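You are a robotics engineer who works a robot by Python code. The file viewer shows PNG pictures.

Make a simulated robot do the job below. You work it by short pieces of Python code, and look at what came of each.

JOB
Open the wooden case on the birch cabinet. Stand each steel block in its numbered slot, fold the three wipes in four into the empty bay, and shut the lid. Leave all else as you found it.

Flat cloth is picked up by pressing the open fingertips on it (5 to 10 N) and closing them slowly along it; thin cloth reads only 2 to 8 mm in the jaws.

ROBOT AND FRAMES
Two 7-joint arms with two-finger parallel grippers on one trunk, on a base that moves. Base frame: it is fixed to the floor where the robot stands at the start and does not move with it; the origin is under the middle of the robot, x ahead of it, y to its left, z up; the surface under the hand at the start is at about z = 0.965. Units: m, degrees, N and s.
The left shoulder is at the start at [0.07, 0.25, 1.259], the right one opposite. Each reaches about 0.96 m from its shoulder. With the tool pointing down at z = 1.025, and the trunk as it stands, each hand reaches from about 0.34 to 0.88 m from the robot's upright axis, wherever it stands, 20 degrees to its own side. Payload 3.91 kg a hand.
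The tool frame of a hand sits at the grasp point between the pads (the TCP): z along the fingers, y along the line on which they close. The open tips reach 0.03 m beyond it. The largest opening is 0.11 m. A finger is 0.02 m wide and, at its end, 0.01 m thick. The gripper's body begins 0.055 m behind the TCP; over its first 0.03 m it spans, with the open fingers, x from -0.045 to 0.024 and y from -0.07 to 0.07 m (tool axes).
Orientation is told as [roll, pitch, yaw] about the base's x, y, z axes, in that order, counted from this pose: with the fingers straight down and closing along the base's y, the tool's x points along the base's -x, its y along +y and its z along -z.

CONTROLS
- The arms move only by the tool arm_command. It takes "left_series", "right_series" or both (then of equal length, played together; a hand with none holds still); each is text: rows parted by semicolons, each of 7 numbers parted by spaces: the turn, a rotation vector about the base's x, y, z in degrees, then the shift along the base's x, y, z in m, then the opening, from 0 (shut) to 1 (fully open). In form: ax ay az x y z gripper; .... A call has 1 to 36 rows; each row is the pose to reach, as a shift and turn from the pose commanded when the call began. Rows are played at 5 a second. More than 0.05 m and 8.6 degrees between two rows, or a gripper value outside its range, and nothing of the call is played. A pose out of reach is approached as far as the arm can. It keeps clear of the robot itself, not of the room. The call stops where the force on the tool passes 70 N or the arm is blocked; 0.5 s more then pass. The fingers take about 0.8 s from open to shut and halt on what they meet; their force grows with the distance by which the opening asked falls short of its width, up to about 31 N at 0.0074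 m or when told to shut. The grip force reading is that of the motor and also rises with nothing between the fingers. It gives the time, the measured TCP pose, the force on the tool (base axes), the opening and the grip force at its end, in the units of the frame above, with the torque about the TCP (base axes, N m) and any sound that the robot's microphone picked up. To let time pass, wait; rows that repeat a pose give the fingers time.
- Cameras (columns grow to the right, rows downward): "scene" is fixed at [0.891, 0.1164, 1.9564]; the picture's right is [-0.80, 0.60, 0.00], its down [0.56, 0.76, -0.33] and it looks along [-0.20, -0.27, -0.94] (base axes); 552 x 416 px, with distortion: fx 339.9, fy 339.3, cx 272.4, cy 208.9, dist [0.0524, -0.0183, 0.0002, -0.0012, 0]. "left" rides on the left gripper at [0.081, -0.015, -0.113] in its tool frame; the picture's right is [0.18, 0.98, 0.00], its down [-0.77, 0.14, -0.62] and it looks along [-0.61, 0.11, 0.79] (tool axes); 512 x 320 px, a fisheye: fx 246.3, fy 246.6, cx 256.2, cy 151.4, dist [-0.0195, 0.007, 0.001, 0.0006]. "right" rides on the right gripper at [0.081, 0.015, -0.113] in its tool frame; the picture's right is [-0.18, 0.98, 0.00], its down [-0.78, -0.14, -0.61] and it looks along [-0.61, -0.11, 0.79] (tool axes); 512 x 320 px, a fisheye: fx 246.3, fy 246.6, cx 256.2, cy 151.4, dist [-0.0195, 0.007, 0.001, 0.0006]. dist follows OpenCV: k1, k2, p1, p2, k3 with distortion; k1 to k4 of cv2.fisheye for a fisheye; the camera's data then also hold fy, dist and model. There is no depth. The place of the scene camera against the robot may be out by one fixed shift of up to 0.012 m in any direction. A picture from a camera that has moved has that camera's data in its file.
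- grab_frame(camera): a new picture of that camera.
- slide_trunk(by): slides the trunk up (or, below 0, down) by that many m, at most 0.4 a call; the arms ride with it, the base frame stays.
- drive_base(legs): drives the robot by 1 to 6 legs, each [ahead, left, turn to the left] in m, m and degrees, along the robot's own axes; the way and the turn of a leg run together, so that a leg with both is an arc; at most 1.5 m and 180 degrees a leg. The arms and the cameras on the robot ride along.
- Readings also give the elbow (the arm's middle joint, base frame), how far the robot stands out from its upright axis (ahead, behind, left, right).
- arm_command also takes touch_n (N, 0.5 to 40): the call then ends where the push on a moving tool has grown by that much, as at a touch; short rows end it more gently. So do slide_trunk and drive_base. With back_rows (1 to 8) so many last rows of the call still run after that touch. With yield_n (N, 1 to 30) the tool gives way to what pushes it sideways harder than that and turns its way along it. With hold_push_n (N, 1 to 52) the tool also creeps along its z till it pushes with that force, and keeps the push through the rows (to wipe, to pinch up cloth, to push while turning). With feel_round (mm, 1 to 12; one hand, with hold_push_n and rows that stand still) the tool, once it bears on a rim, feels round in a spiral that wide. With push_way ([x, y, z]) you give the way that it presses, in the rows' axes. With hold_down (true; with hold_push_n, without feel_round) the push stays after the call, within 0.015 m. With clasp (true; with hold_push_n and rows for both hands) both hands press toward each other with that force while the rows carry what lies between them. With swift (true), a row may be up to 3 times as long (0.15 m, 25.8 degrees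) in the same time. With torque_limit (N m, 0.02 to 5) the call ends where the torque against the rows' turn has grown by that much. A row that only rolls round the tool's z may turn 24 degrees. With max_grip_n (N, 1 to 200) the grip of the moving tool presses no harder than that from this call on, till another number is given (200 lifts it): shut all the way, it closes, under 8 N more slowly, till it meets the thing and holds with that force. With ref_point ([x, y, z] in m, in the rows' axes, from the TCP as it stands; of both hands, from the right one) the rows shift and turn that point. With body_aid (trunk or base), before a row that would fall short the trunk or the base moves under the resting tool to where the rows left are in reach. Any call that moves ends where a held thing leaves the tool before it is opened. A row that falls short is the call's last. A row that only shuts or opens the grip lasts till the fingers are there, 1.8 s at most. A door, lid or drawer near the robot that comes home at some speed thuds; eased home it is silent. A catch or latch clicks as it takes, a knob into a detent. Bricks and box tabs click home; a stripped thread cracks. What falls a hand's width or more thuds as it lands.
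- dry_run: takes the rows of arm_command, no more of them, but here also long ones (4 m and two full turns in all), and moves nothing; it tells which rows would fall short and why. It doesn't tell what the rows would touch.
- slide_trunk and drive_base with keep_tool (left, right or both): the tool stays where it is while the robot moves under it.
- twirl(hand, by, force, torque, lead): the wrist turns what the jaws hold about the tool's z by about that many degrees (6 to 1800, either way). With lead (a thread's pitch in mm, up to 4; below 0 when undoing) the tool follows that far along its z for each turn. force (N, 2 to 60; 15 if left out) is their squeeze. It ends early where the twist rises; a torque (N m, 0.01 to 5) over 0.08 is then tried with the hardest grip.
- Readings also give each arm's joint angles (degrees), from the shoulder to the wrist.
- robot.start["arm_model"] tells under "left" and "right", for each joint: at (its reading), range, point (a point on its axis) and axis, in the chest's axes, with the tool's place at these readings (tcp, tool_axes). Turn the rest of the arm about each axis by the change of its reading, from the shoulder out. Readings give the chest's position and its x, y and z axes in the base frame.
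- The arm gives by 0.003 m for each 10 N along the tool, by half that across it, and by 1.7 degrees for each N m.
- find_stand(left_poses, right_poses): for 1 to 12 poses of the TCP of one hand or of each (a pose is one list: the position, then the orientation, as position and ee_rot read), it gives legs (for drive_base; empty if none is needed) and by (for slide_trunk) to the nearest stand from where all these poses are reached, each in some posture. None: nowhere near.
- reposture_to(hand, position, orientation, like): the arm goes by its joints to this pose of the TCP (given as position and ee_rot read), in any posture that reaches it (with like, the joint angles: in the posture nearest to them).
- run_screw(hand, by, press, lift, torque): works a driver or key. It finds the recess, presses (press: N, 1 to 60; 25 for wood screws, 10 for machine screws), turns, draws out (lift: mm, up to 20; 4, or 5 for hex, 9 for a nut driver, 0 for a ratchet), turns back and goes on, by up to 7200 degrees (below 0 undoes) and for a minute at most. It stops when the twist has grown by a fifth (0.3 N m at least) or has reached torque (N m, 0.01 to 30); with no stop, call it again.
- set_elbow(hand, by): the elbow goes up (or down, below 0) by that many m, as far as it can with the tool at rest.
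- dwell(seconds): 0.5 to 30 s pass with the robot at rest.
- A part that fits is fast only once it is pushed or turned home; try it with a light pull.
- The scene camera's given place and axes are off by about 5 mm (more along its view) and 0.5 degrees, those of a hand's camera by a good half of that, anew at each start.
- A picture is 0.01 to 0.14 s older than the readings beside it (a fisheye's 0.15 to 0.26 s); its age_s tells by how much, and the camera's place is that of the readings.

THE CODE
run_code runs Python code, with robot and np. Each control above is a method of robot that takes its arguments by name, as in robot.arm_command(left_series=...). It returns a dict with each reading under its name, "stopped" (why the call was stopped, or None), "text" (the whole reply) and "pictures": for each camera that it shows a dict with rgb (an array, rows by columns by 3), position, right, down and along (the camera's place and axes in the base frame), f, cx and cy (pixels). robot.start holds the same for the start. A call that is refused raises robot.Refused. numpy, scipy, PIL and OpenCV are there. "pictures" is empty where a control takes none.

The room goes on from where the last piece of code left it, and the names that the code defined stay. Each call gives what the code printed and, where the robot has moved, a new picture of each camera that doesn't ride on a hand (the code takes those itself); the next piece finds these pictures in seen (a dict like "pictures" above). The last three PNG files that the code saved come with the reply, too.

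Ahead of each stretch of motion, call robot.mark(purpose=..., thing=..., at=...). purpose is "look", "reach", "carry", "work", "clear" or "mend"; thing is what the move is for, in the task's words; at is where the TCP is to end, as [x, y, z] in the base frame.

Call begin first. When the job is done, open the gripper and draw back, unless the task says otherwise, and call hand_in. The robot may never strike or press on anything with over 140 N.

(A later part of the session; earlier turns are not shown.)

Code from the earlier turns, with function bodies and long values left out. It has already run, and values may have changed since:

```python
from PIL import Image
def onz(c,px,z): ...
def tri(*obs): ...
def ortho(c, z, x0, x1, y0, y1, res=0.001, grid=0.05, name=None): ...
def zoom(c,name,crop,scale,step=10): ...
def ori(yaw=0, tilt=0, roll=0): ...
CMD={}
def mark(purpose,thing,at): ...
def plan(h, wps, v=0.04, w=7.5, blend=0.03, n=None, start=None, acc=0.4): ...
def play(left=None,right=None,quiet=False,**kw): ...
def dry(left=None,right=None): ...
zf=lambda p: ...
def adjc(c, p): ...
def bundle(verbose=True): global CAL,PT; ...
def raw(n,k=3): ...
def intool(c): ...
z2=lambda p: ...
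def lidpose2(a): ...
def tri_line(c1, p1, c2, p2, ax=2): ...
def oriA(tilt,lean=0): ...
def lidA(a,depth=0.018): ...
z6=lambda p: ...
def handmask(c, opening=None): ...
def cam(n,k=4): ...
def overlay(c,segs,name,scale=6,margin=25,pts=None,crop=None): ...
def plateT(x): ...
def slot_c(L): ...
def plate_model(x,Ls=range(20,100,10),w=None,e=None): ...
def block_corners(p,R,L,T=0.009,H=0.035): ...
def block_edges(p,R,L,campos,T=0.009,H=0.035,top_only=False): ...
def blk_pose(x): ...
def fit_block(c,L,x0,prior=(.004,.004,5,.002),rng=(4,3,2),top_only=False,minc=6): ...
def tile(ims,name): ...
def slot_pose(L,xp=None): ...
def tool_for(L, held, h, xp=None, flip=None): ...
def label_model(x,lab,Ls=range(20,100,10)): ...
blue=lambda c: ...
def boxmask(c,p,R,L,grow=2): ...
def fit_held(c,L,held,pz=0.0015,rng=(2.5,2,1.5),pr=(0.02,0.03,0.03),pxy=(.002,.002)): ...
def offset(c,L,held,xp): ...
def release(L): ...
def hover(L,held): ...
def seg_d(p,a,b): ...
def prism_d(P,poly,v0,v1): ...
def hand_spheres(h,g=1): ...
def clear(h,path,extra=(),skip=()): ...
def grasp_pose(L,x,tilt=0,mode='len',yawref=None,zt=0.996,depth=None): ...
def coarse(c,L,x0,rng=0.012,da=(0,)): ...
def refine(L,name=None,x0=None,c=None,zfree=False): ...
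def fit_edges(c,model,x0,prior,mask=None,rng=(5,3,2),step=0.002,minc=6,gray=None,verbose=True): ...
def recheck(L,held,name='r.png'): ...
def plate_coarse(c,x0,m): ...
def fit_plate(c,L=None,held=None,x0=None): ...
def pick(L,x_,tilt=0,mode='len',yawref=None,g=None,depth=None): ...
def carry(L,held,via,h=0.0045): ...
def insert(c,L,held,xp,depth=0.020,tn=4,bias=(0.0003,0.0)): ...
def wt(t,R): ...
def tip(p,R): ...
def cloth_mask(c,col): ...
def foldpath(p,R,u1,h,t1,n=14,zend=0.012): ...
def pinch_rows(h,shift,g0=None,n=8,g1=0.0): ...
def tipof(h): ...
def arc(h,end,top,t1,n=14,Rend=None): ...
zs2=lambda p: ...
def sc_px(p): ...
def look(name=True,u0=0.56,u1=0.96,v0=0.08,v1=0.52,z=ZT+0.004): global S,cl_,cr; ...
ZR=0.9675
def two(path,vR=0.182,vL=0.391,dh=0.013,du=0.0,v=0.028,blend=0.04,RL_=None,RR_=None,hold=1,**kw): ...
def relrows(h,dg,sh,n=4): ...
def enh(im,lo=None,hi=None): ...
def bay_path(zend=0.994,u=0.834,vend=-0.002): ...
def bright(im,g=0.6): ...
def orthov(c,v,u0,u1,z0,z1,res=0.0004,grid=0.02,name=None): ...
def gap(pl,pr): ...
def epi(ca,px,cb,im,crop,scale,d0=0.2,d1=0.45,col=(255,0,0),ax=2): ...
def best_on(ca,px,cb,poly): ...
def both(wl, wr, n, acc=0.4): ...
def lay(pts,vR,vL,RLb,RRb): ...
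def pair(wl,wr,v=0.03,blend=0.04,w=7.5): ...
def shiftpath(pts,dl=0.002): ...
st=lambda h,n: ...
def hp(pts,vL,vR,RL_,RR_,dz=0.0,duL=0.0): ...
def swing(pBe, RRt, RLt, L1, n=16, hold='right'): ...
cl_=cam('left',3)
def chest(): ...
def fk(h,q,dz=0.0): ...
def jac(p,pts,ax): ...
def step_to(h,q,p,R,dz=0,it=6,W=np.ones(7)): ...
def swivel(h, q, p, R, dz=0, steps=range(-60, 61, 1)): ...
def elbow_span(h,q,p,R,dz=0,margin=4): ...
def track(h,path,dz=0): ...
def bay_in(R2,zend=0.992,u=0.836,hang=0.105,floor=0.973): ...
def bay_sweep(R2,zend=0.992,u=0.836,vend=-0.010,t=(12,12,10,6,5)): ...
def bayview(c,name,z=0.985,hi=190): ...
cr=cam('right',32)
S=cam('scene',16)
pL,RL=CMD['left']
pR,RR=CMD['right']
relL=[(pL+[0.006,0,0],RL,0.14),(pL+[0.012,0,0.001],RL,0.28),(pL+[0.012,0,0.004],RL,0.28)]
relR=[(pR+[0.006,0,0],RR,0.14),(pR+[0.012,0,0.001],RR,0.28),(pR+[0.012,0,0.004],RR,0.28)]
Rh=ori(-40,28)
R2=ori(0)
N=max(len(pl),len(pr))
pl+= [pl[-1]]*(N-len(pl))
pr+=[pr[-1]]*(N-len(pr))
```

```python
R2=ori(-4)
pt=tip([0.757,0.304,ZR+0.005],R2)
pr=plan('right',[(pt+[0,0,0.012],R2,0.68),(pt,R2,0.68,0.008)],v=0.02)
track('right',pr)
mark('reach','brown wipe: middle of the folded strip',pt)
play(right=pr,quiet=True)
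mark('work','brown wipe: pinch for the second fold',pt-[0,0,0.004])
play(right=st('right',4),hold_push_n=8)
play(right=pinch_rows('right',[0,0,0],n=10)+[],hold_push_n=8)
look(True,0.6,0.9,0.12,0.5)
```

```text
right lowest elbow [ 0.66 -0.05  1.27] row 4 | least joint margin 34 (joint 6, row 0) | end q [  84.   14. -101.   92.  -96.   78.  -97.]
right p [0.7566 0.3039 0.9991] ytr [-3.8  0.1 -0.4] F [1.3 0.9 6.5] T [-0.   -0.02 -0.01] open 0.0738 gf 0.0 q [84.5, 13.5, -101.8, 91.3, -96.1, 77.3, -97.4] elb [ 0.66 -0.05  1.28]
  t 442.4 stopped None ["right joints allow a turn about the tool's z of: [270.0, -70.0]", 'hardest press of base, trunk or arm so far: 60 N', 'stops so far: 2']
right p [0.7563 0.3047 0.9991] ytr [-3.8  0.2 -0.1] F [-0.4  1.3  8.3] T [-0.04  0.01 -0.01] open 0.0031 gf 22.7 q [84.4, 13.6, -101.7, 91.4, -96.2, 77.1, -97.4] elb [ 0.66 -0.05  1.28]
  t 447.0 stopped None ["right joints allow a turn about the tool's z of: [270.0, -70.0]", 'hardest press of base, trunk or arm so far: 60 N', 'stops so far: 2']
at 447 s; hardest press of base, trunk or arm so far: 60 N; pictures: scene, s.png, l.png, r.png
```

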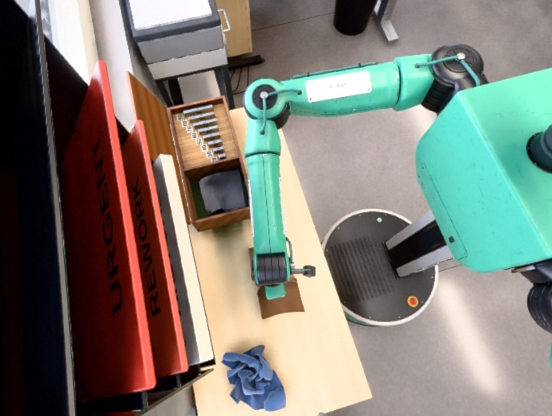

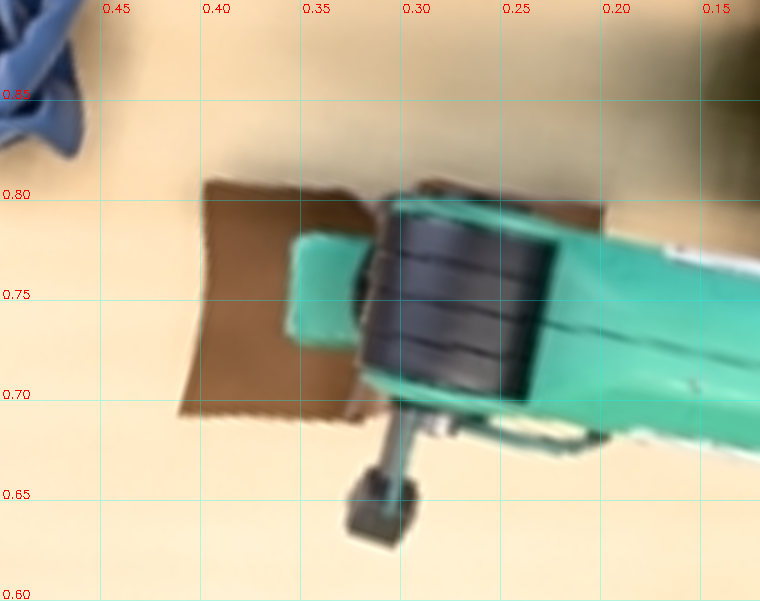

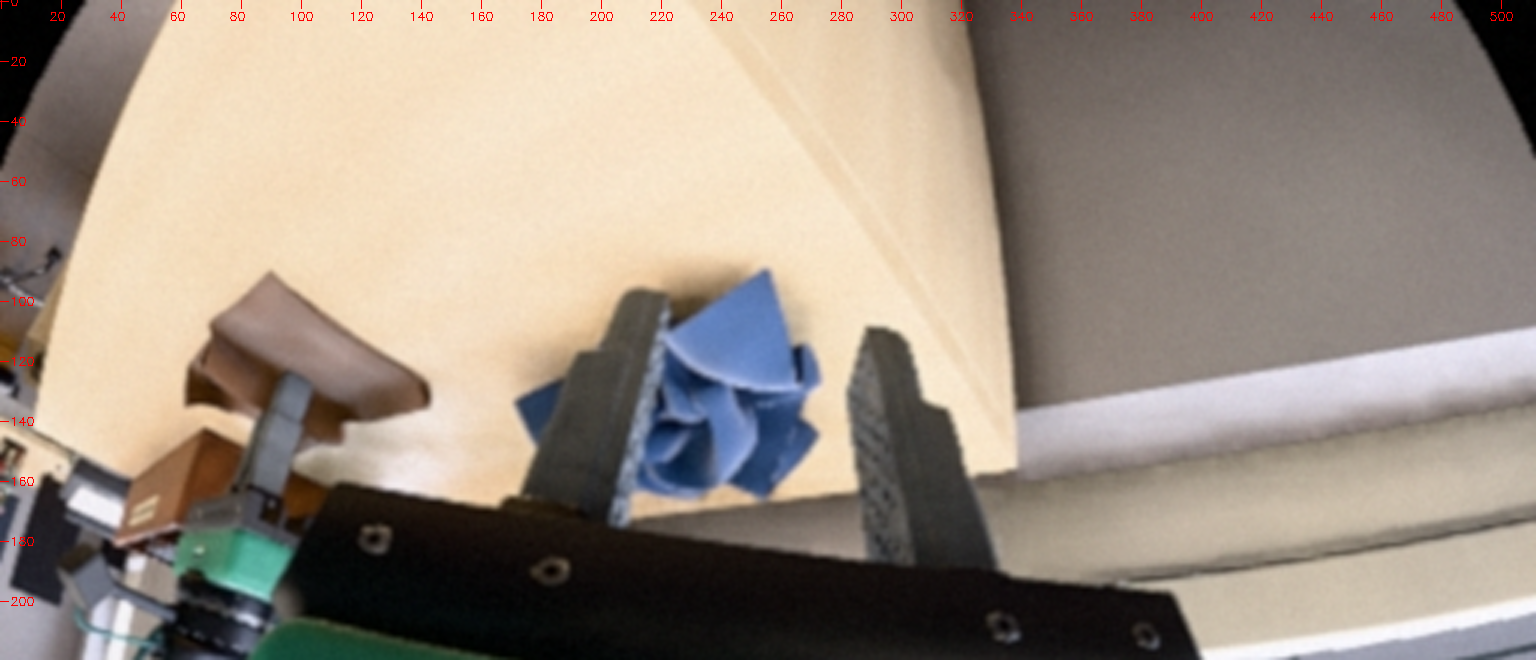

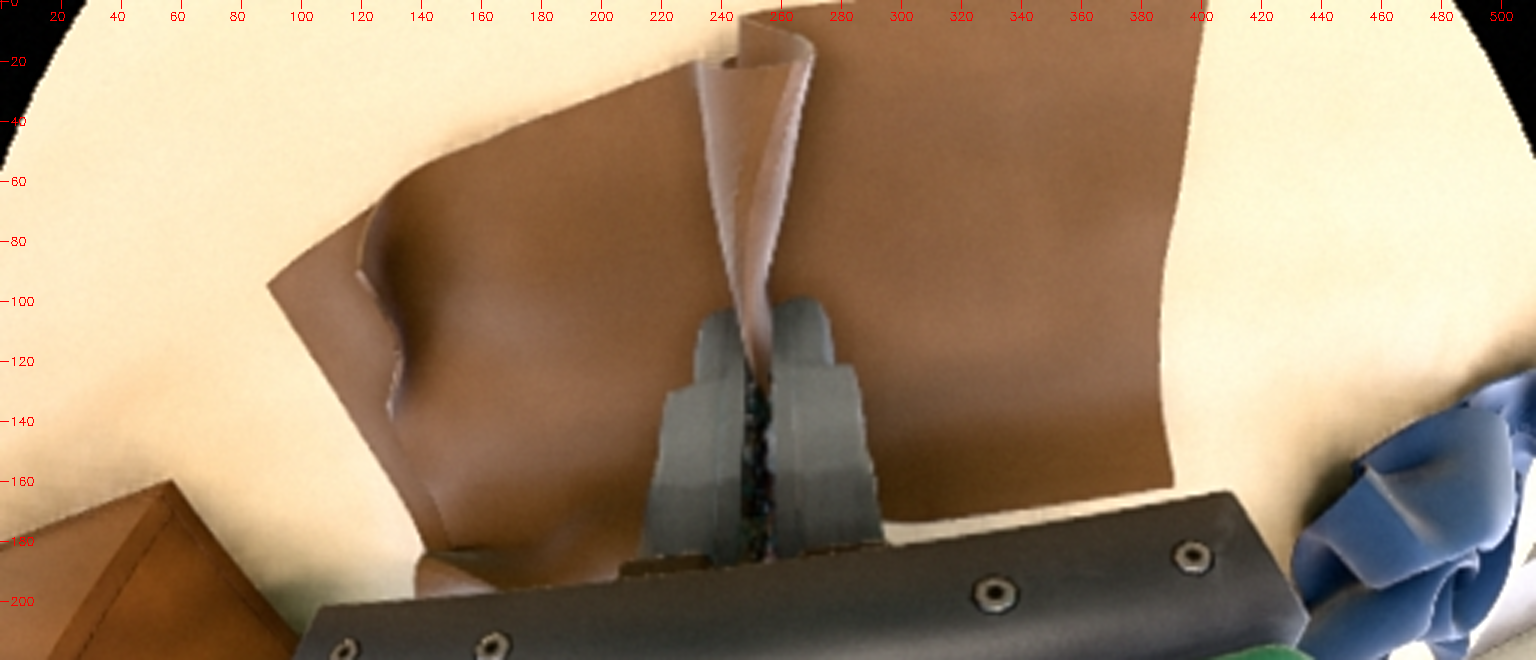

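```python
for nm,px,z in [('near-right bottom',(89,94),ZR),('right bottom edge',(140,178),ZR+.003),('right top edge',(130,138),ZR+.004),('left mid',(386,110),ZR+.004),('left near',(402,0),ZR+.002),('far-left',(391,161),ZR+.012)]:
    print(nm,onz(cr,px,z).round(4))
ortho(cr,ZR+0.002,0.66,0.85,0.15,0.47,res=0.0003,grid=0.02,name='o.png')
zoom(cl_,'l.png',(45,80,160,160),10,10);
zoom(cr,'r.png',(190,0,320,130),8,10);
```

```text
near-right bottom [0.7068 0.1949 0.9675]
right bottom edge [0.7873 0.1975 0.9705]
right top edge [0.7487 0.2126 0.9715]
left mid [0.77   0.3917 0.9715]
left near [0.6976 0.4061 0.9695]
far-left [0.8106 0.3958 0.9795]
at 447 s; hardest press of base, trunk or arm so far: 60 N; pictures: o.png, l.png, r.png
```

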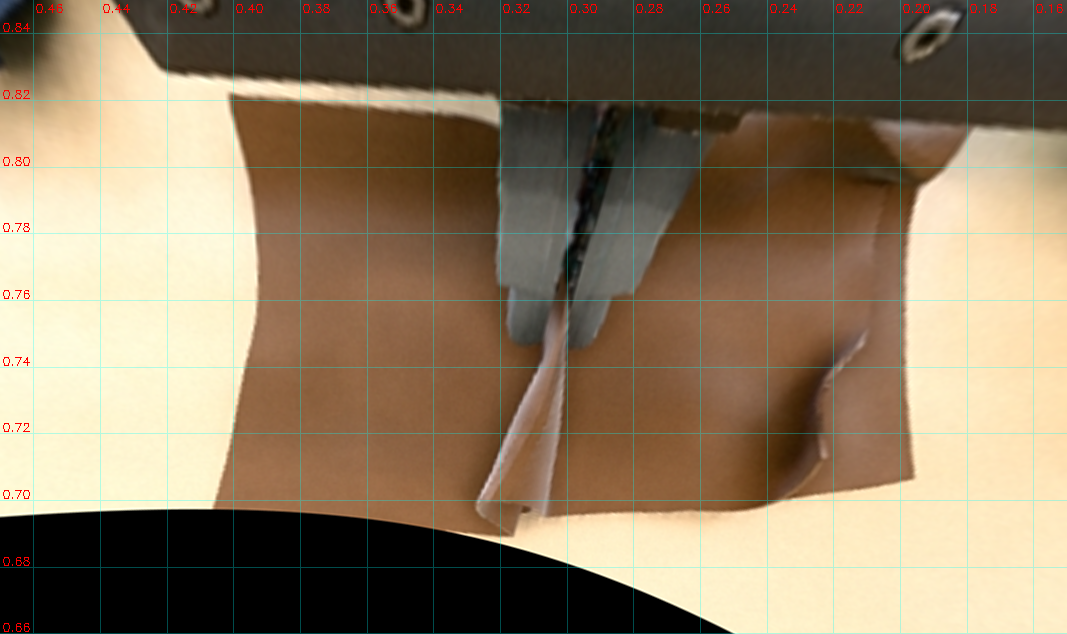

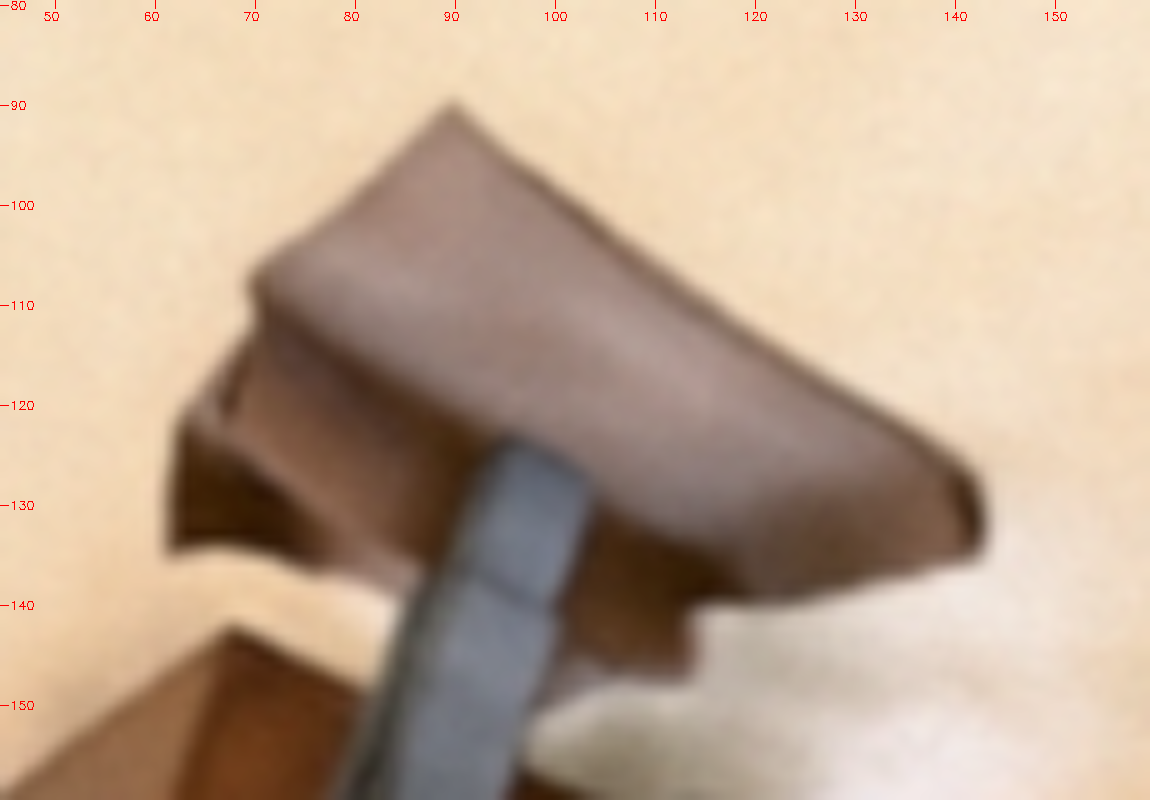

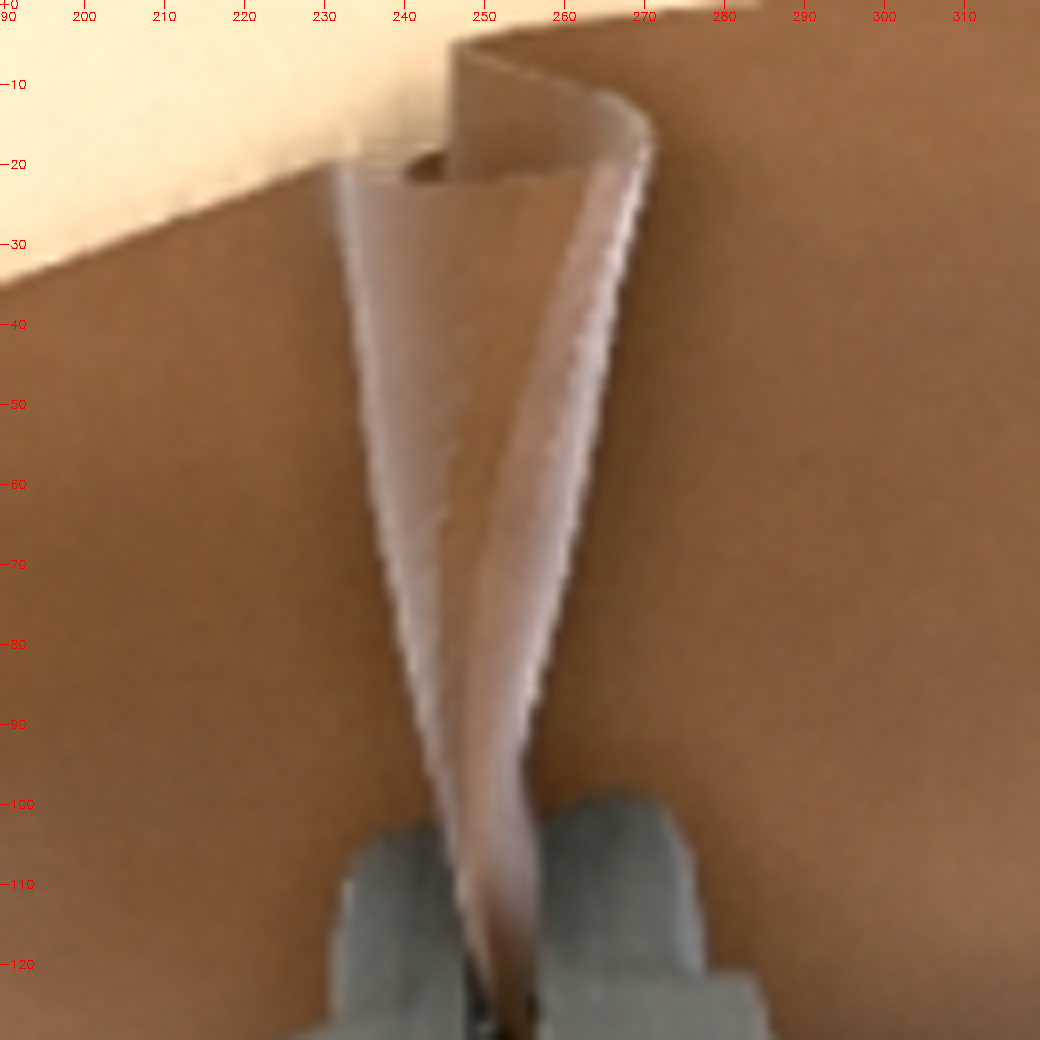

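```python
R2=ori(0)
Ra=wt(8,ori(-2))
pr=plan('right',[(tip([0.758,0.303,ZR+0.07],ori(-4)),ori(-4),0),(tip([0.785,0.262,ZR+0.128],Ra),Ra,0)],v=0.022,blend=0.03)
track('right',pr);clear('right',pr)
mark('carry','brown wipe: second fold, to the bay',pr[-1][0])
play(right=pr)
look(True,0.6,0.96,0.0,0.45)
zoom(cl_,'l.png',(30,70,170,200),8,10);
```

```text
right lowest elbow [ 0.66 -0.04  1.28] row 0 | least joint margin 32 (joint 6, row 7) | end q [  95.   21.  -97.   99.  -94.   83. -100.]
right 8 rows; clearance {}
right p [0.7808 0.2608 1.1219] ytr [-2.1  7.8 -0.1] F [0.5 0.5 0.1] T [-0.08  0.06 -0.02] open 0.0031 gf 22.8 q [94.8, 20.8, -96.7, 99.0, -94.3, 83.1, -99.6] elb [ 0.65 -0.1   1.35]
  t 449.0 stopped None ["right joints allow a turn about the tool's z of: [270.0, -70.0]", 'hardest press of base, trunk or arm so far: 60 N', 'stops so far: 2']
at 450 s; hardest press of base, trunk or arm so far: 60 N; pictures: scene, s.png, r.png, l.png
```

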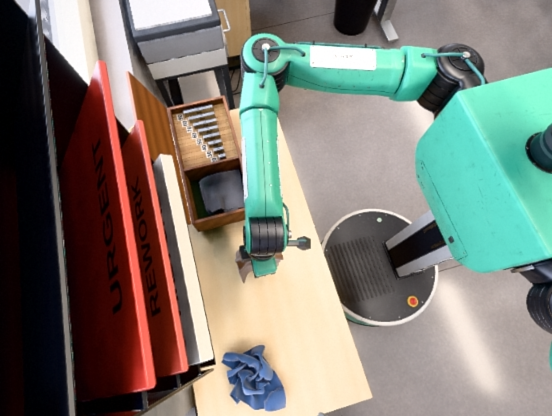

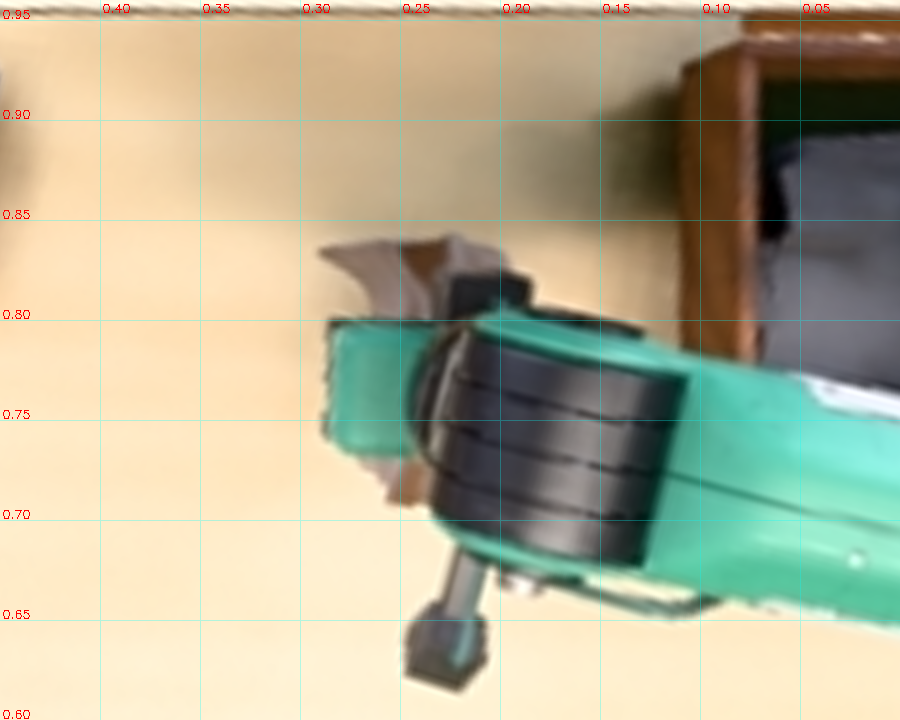

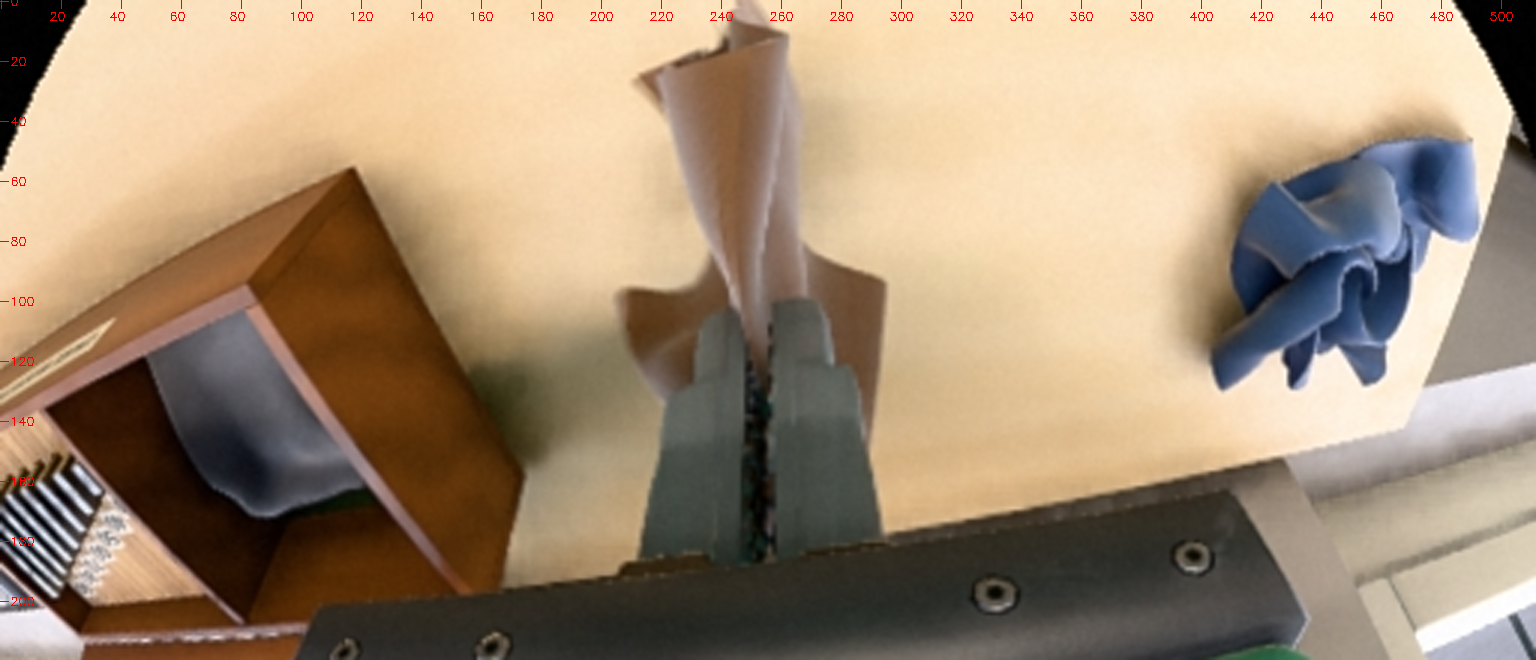

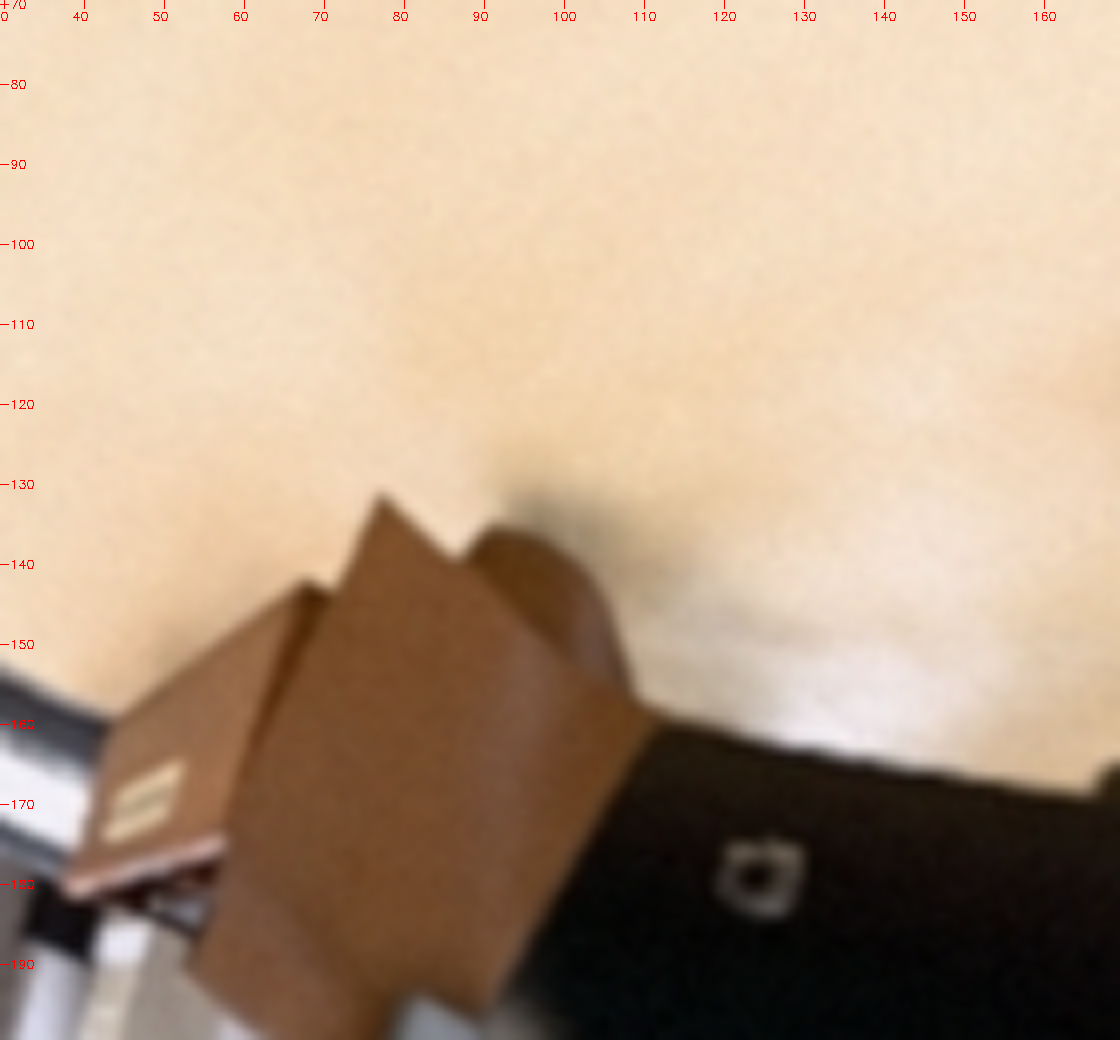

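```python
wps=bay_sweep(ori(0),zend=1.008,u=0.847,vend=-0.012,t=(16,14,10,6,5))
pr=plan('right',wps,v=0.025,blend=0.03)
track('right',pr);clear('right',pr,skip=('case',))
print([(q[0]+0.03*q[1][:,2]).round(3) for q in pr])
dry(right=pr)
```

```text
right lowest elbow [ 0.55 -0.25  1.31] row 17 | least joint margin 32 (joint 6, row 0) | end q [  89.   48. -102.   93.  -95.   74. -134.]
right 18 rows; clearance {'rack': (0.028, 8, (0, 0, -0.19)), 'lid': (0.039, 17, (-0.045, 0, -0.11))}
[array([0.79 , 0.253, 1.095]), array([0.802, 0.231, 1.094]), array([0.814, 0.209, 1.093]), array([0.824, 0.187, 1.09 ]), array([0.832, 0.165, 1.085]), array([0.837, 0.142, 1.078]), array([0.841, 0.121, 1.074]), array([0.843, 0.104, 1.071]), array([0.844, 0.087, 1.068]), array([0.845, 0.07 , 1.063]), array([0.845, 0.057, 1.057]), array([0.846, 0.045, 1.049]), array([0.846, 0.034, 1.04 ]), array([0.847, 0.023, 1.033]), array([0.847, 0.012, 1.024]), array([0.847, 0.002, 1.017]), array([ 0.847, -0.008,  1.011]), array([ 0.847, -0.012,  1.008])]
every row is in reach
at 450 s; hardest press of base, trunk or arm so far: 60 N; pictures: scene
```

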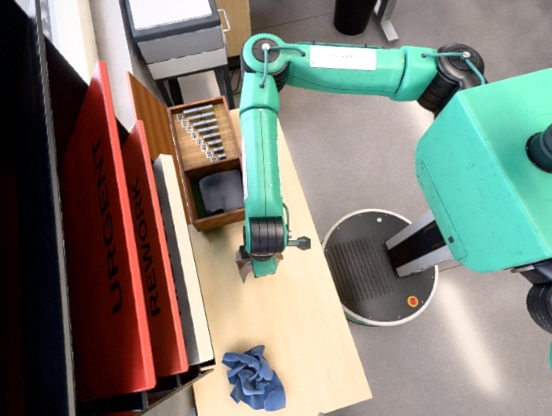

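```python
mark('carry','brown wipe into the bay',pr[-1][0])
play(right=pr)
look(True,0.7,0.96,-0.1,0.2)
zoom(cr,'r.png',(100,0,500,220),3.6,20);
```

```text
right p [ 0.8447 -0.0135  1.0342] ytr [-0.   5.1 -0.3] F [ 0.1 -0.1  0.1] T [ 0.03  0.01 -0.02] open 0.0031 gf 23.0 q [89.2, 47.7, -102.6, 92.6, -95.2, 73.4, -134.1] elb [ 0.55 -0.25  1.31]
  t 454.2 stopped None ["right joints allow a turn about the tool's z of: [310.0, -30.0]", 'hardest press of base, trunk or arm so far: 60 N', 'stops so far: 2']
at 454 s; hardest press of base, trunk or arm so far: 60 N; pictures: scene, s.png, l.png, r.png
```

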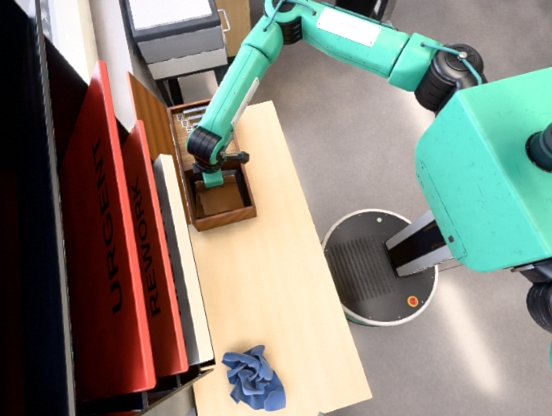

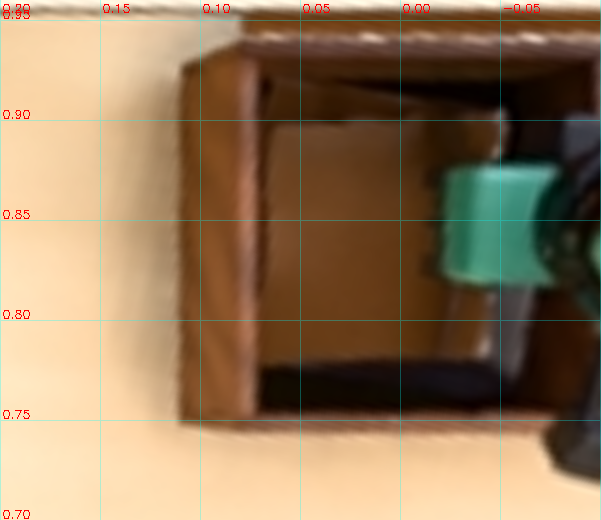

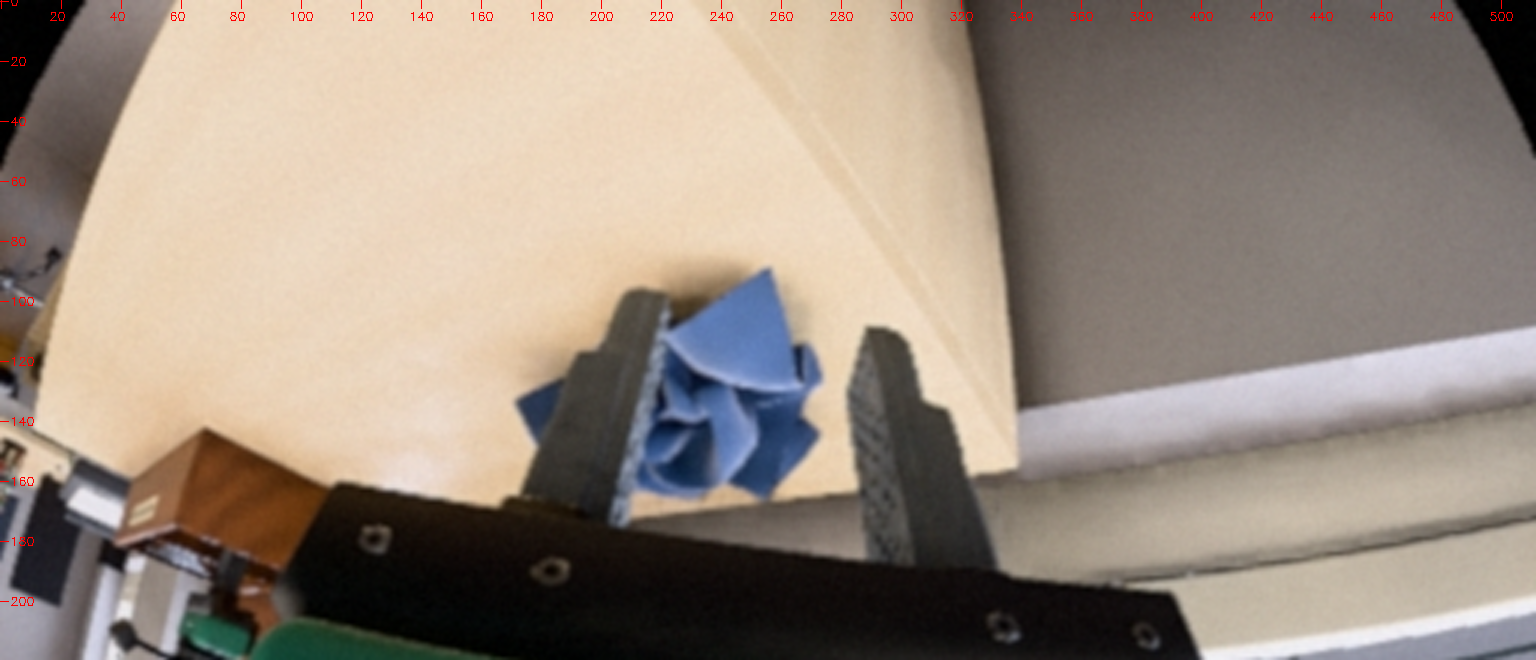

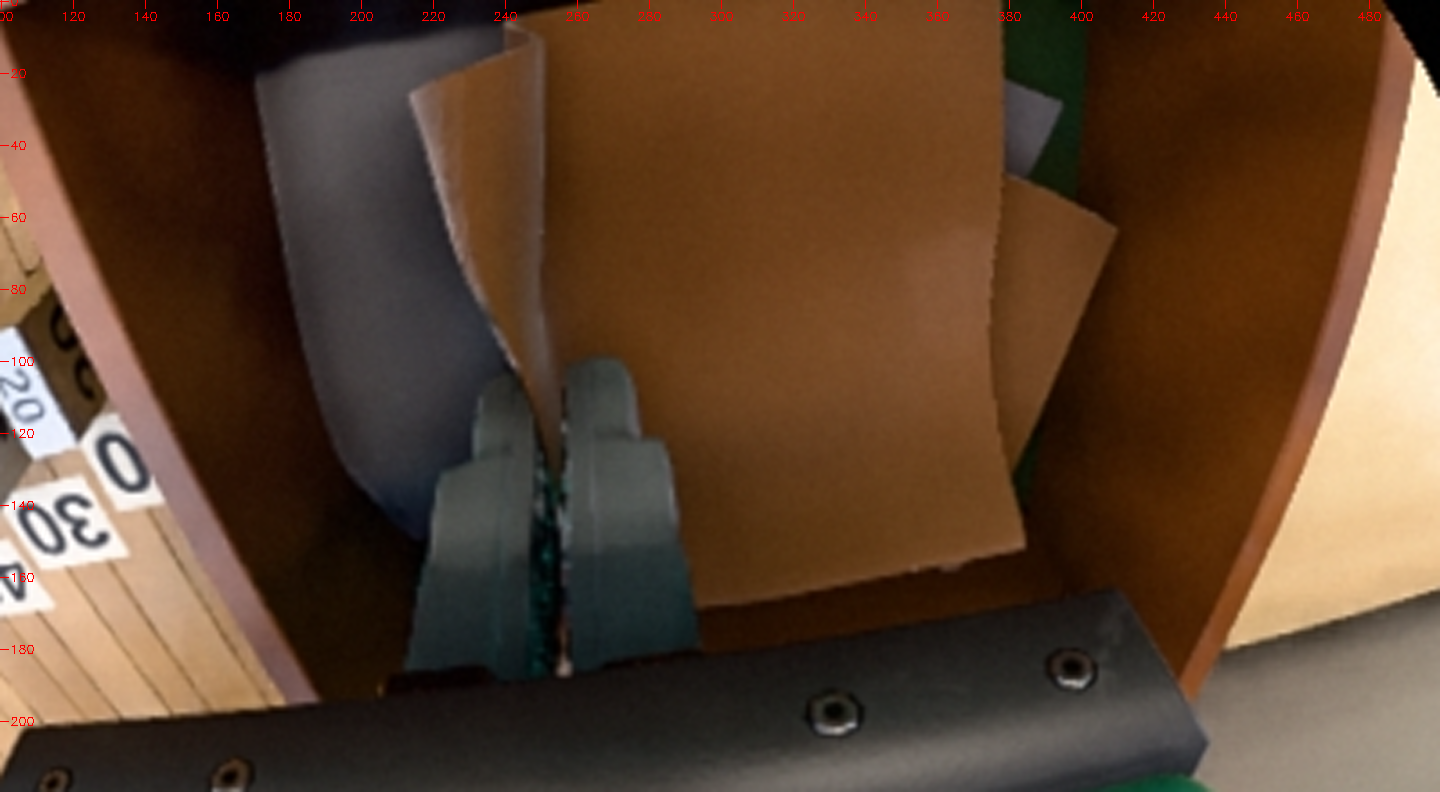

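```python
for nm,px,z in [('corner',(410,63),0.992),('corner edge near',(379,47),0.99),('corner edge far',(382,131),0.995),('top far-left',(384,152),1.015),('top left mid',(375,85),1.0),('top left near',(378,0),0.992),('ridge tip',(214,26),1.01),('gray corner',(395,27),0.975)]:
    print(nm,onz(cr,px,z).round(4))
bayview(cr,'b.png',z=0.997,hi=200)
im=ortho(S,1.0,0.73,0.94,-0.08,0.13,res=0.00025,grid=0.02);Image.fromarray(enh(im,0,150)).save('c.png')
```

```text
corner [0.8279 0.098  0.992 ]
corner edge near [0.8161 0.0727 0.99  ]
corner edge far [0.8843 0.0807 0.995 ]
top far-left [0.8871 0.0746 1.015 ]
top left mid [0.8389 0.0667 1.    ]
top left near [0.784  0.0705 0.992 ]
ridge tip [ 0.7855 -0.024   1.01  ]
gray corner [0.8066 0.0931 0.975 ]
at 454 s; hardest press of base, trunk or arm so far: 60 N; pictures: b.png, c.png
```

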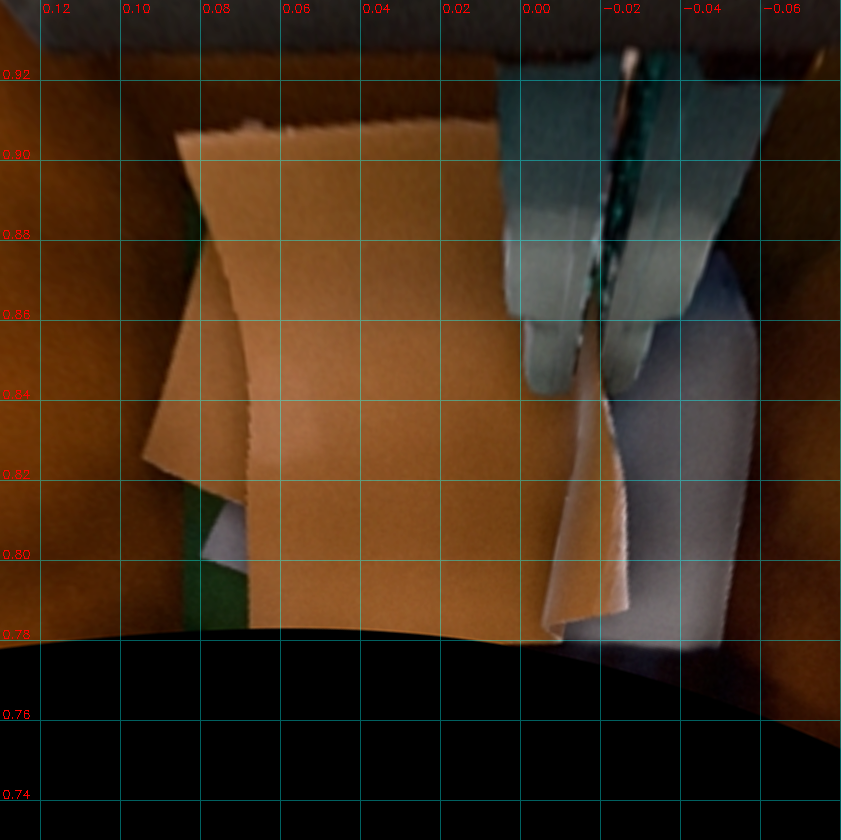

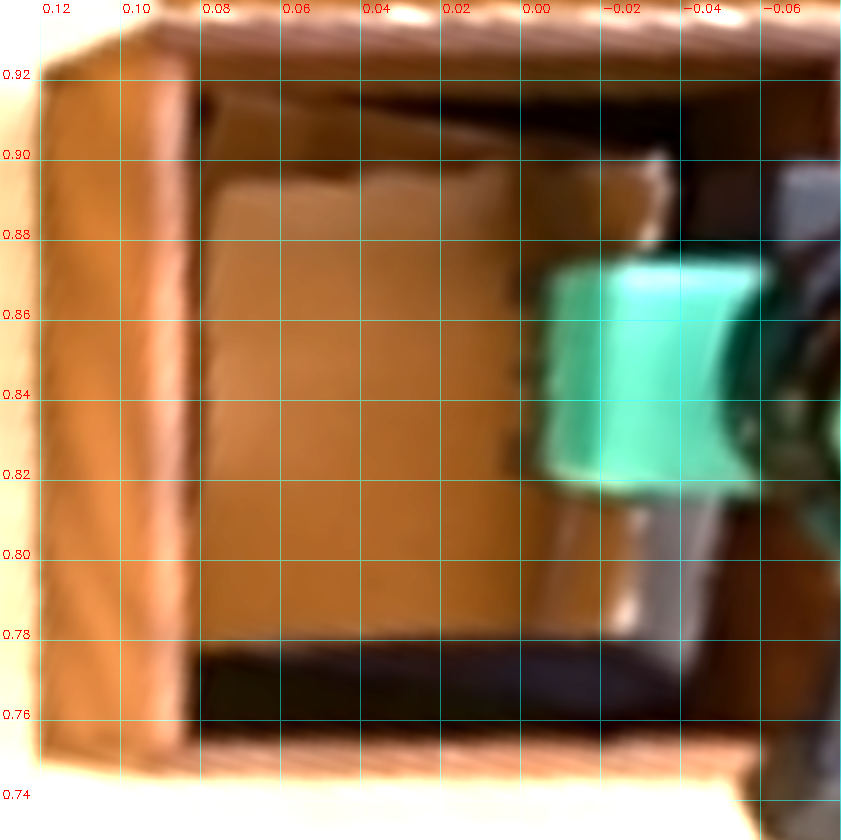

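```python
R2=wt(7,ori(0))
pr=plan('right',[(tip([0.867,-0.024,1.007],R2),R2,0)],v=0.007)
track('right',pr);clear('right',pr,skip=('case',))
mark('work','brown wipe: square it in the bay',pr[-1][0])
play(right=pr)
look(True,0.7,0.96,-0.1,0.2)
bayview(cr,'b.png',z=0.997,hi=200)
im=ortho(S,1.0,0.73,0.94,-0.08,0.13,res=0.00025,grid=0.02);Image.fromarray(enh(im,0,150)).save('c.png')
zoom(cr,'r.png',(100,0,500,220),3.6,20);
```

```text
right lowest elbow [ 0.55 -0.25  1.31] row 4 | least joint margin 35 (joint 7, row 4) | end q [  89.   47. -102.   90.  -96.   72. -137.]
right 5 rows; clearance {'lid': (0.024, 4, (-0.045, 0, -0.11))}
right p [ 0.8637 -0.0249  1.0335] ytr [-0.   6.7 -0.3] F [-0.1  0.4  0.9] T [-0.02  0.02 -0.02] open 0.0031 gf 22.7 q [88.8, 47.3, -102.1, 89.4, -95.7, 72.2, -136.5] elb [ 0.56 -0.25  1.31]
  t 455.4 stopped None ["right joints allow a turn about the tool's z of: [310.0, -30.0]", 'hardest press of base, trunk or arm so far: 60 N', 'stops so far: 2']
at 456 s; hardest press of base, trunk or arm so far: 60 N; pictures: scene, b.png, c.png, r.png
```

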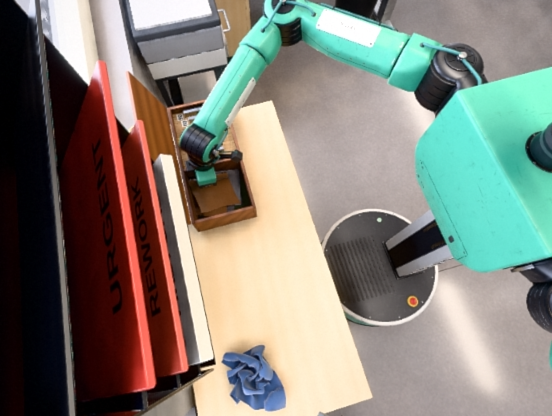

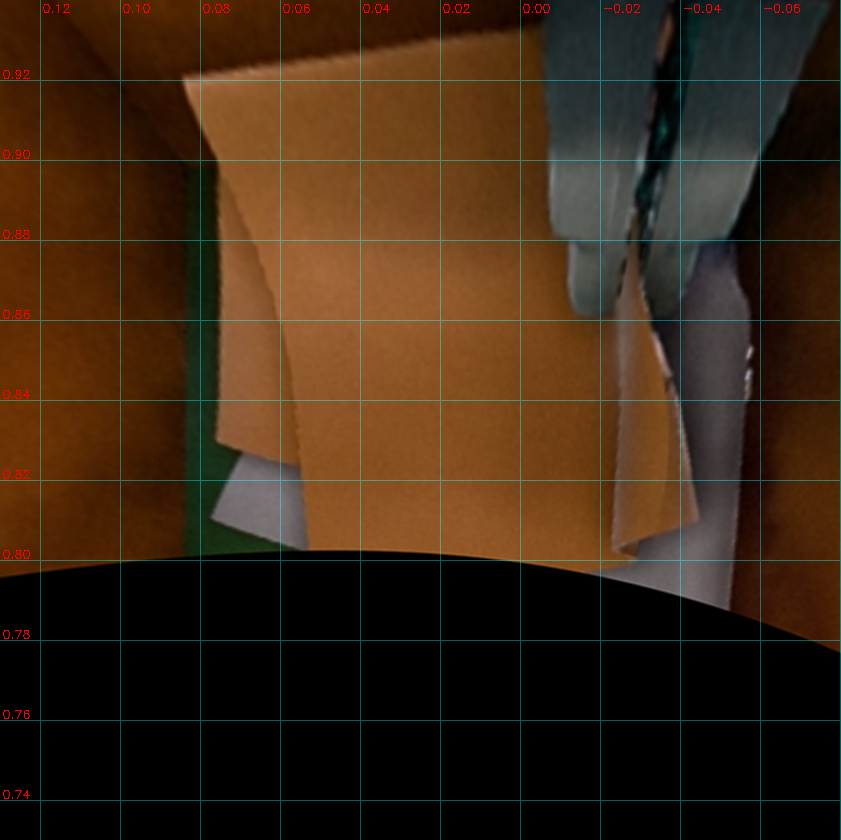

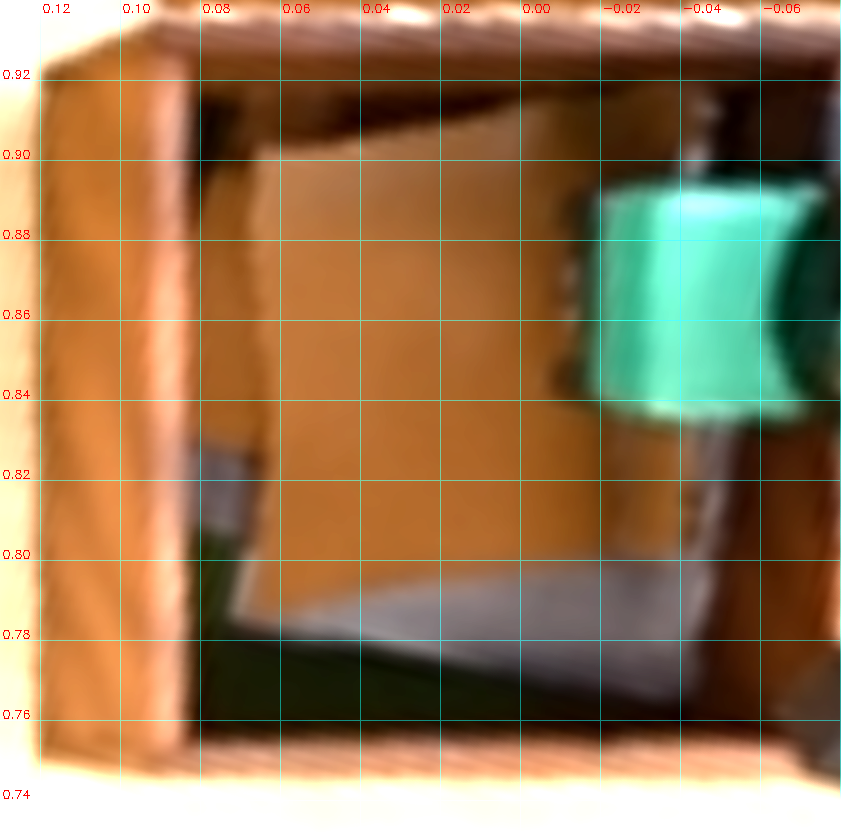

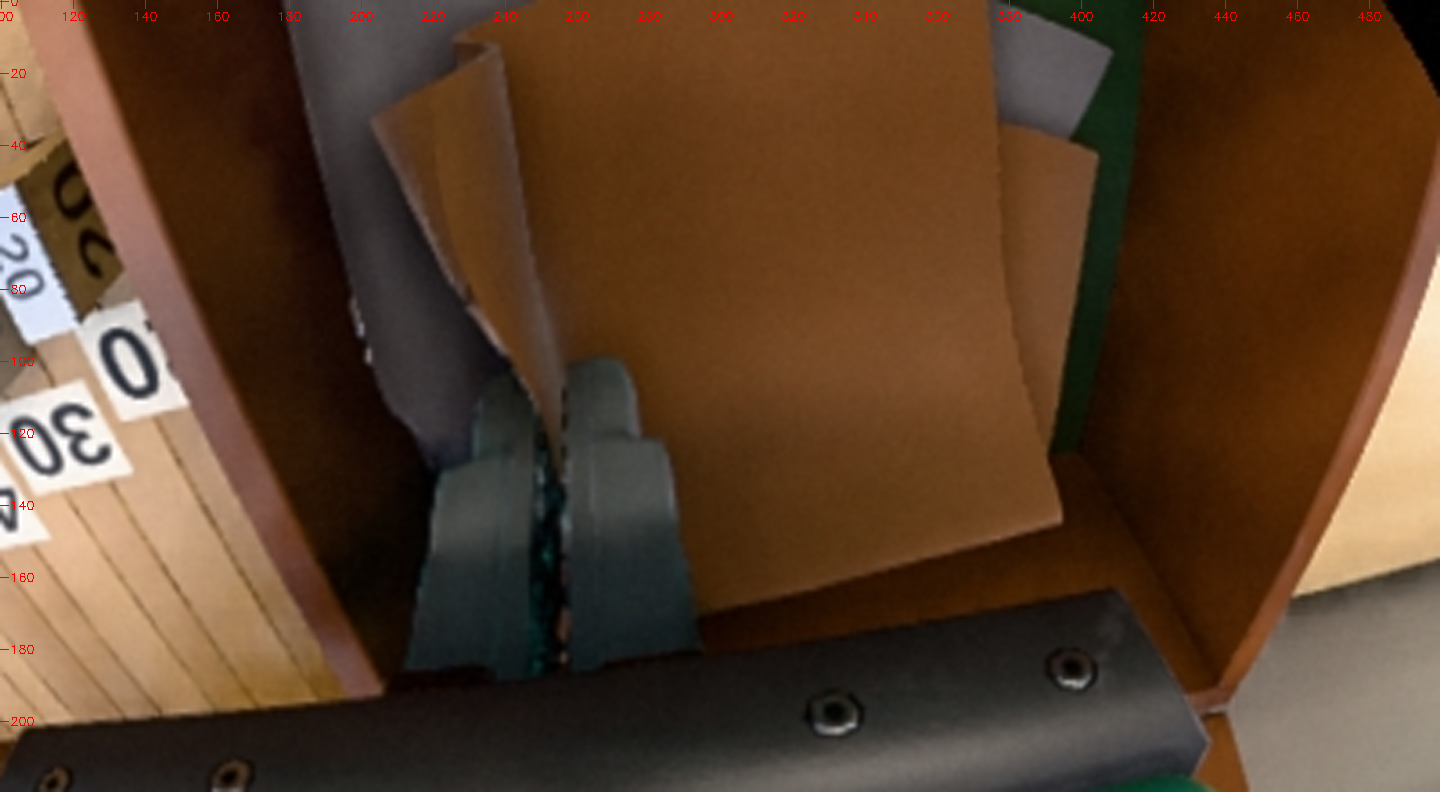

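```python
def T(u,v,z,yaw,t,sp=None):
    R=wt(t,ori(yaw));return (tip([u,v,z],R),R,None)+((sp,) if sp else ())
w1=[T(0.855,0.000,1.050,0,8,0.018),T(0.835,0.030,1.130,0,12,0.025),T(0.815,0.090,1.165,-35,14),T(0.790,0.190,1.150,-100,14),T(0.785,0.255,1.105,-165,17),T(0.790,0.255,1.097,-180,18)]
pr=plan('right',w1,v=0.03,blend=0.04,w=8)
track('right',pr);clear('right',pr,skip=('case',))
w2=bay_sweep(ori(-180),zend=1.008,u=0.830,vend=-0.018,t=(17,15,10,7,6))
p2=plan('right',w2,v=0.025,blend=0.03,start=pr[-1])
track('right',pr+p2);clear('right',p2,skip=('case',))
dry(right=pr+p2)
```

```text
right lowest elbow [ 0.55 -0.25  1.31] row 0 | least joint margin 30 (joint 6, row 30) | end q [  92.   23.  -93.  105. -107.   85.   83.]
right 31 rows; clearance {'rack': (0.03, 13, (-0.022, 0.075, -0.09)), 'lid': (0.028, 0, (-0.045, 0, -0.11))}
right lowest elbow [ 0.54 -0.27  1.29] row 48 | least joint margin 30 (joint 6, row 30) | end q [ 85.  51. -96.  97. -99.  76.  47.]
right 18 rows; clearance {'rack': (0.033, 6, (0.081, 0.015, -0.113)), 'lid': (0.022, 17, (0.081, 0.015, -0.113))}
every row is in reach
at 456 s; hardest press of base, trunk or arm so far: 60 N; pictures: scene
```

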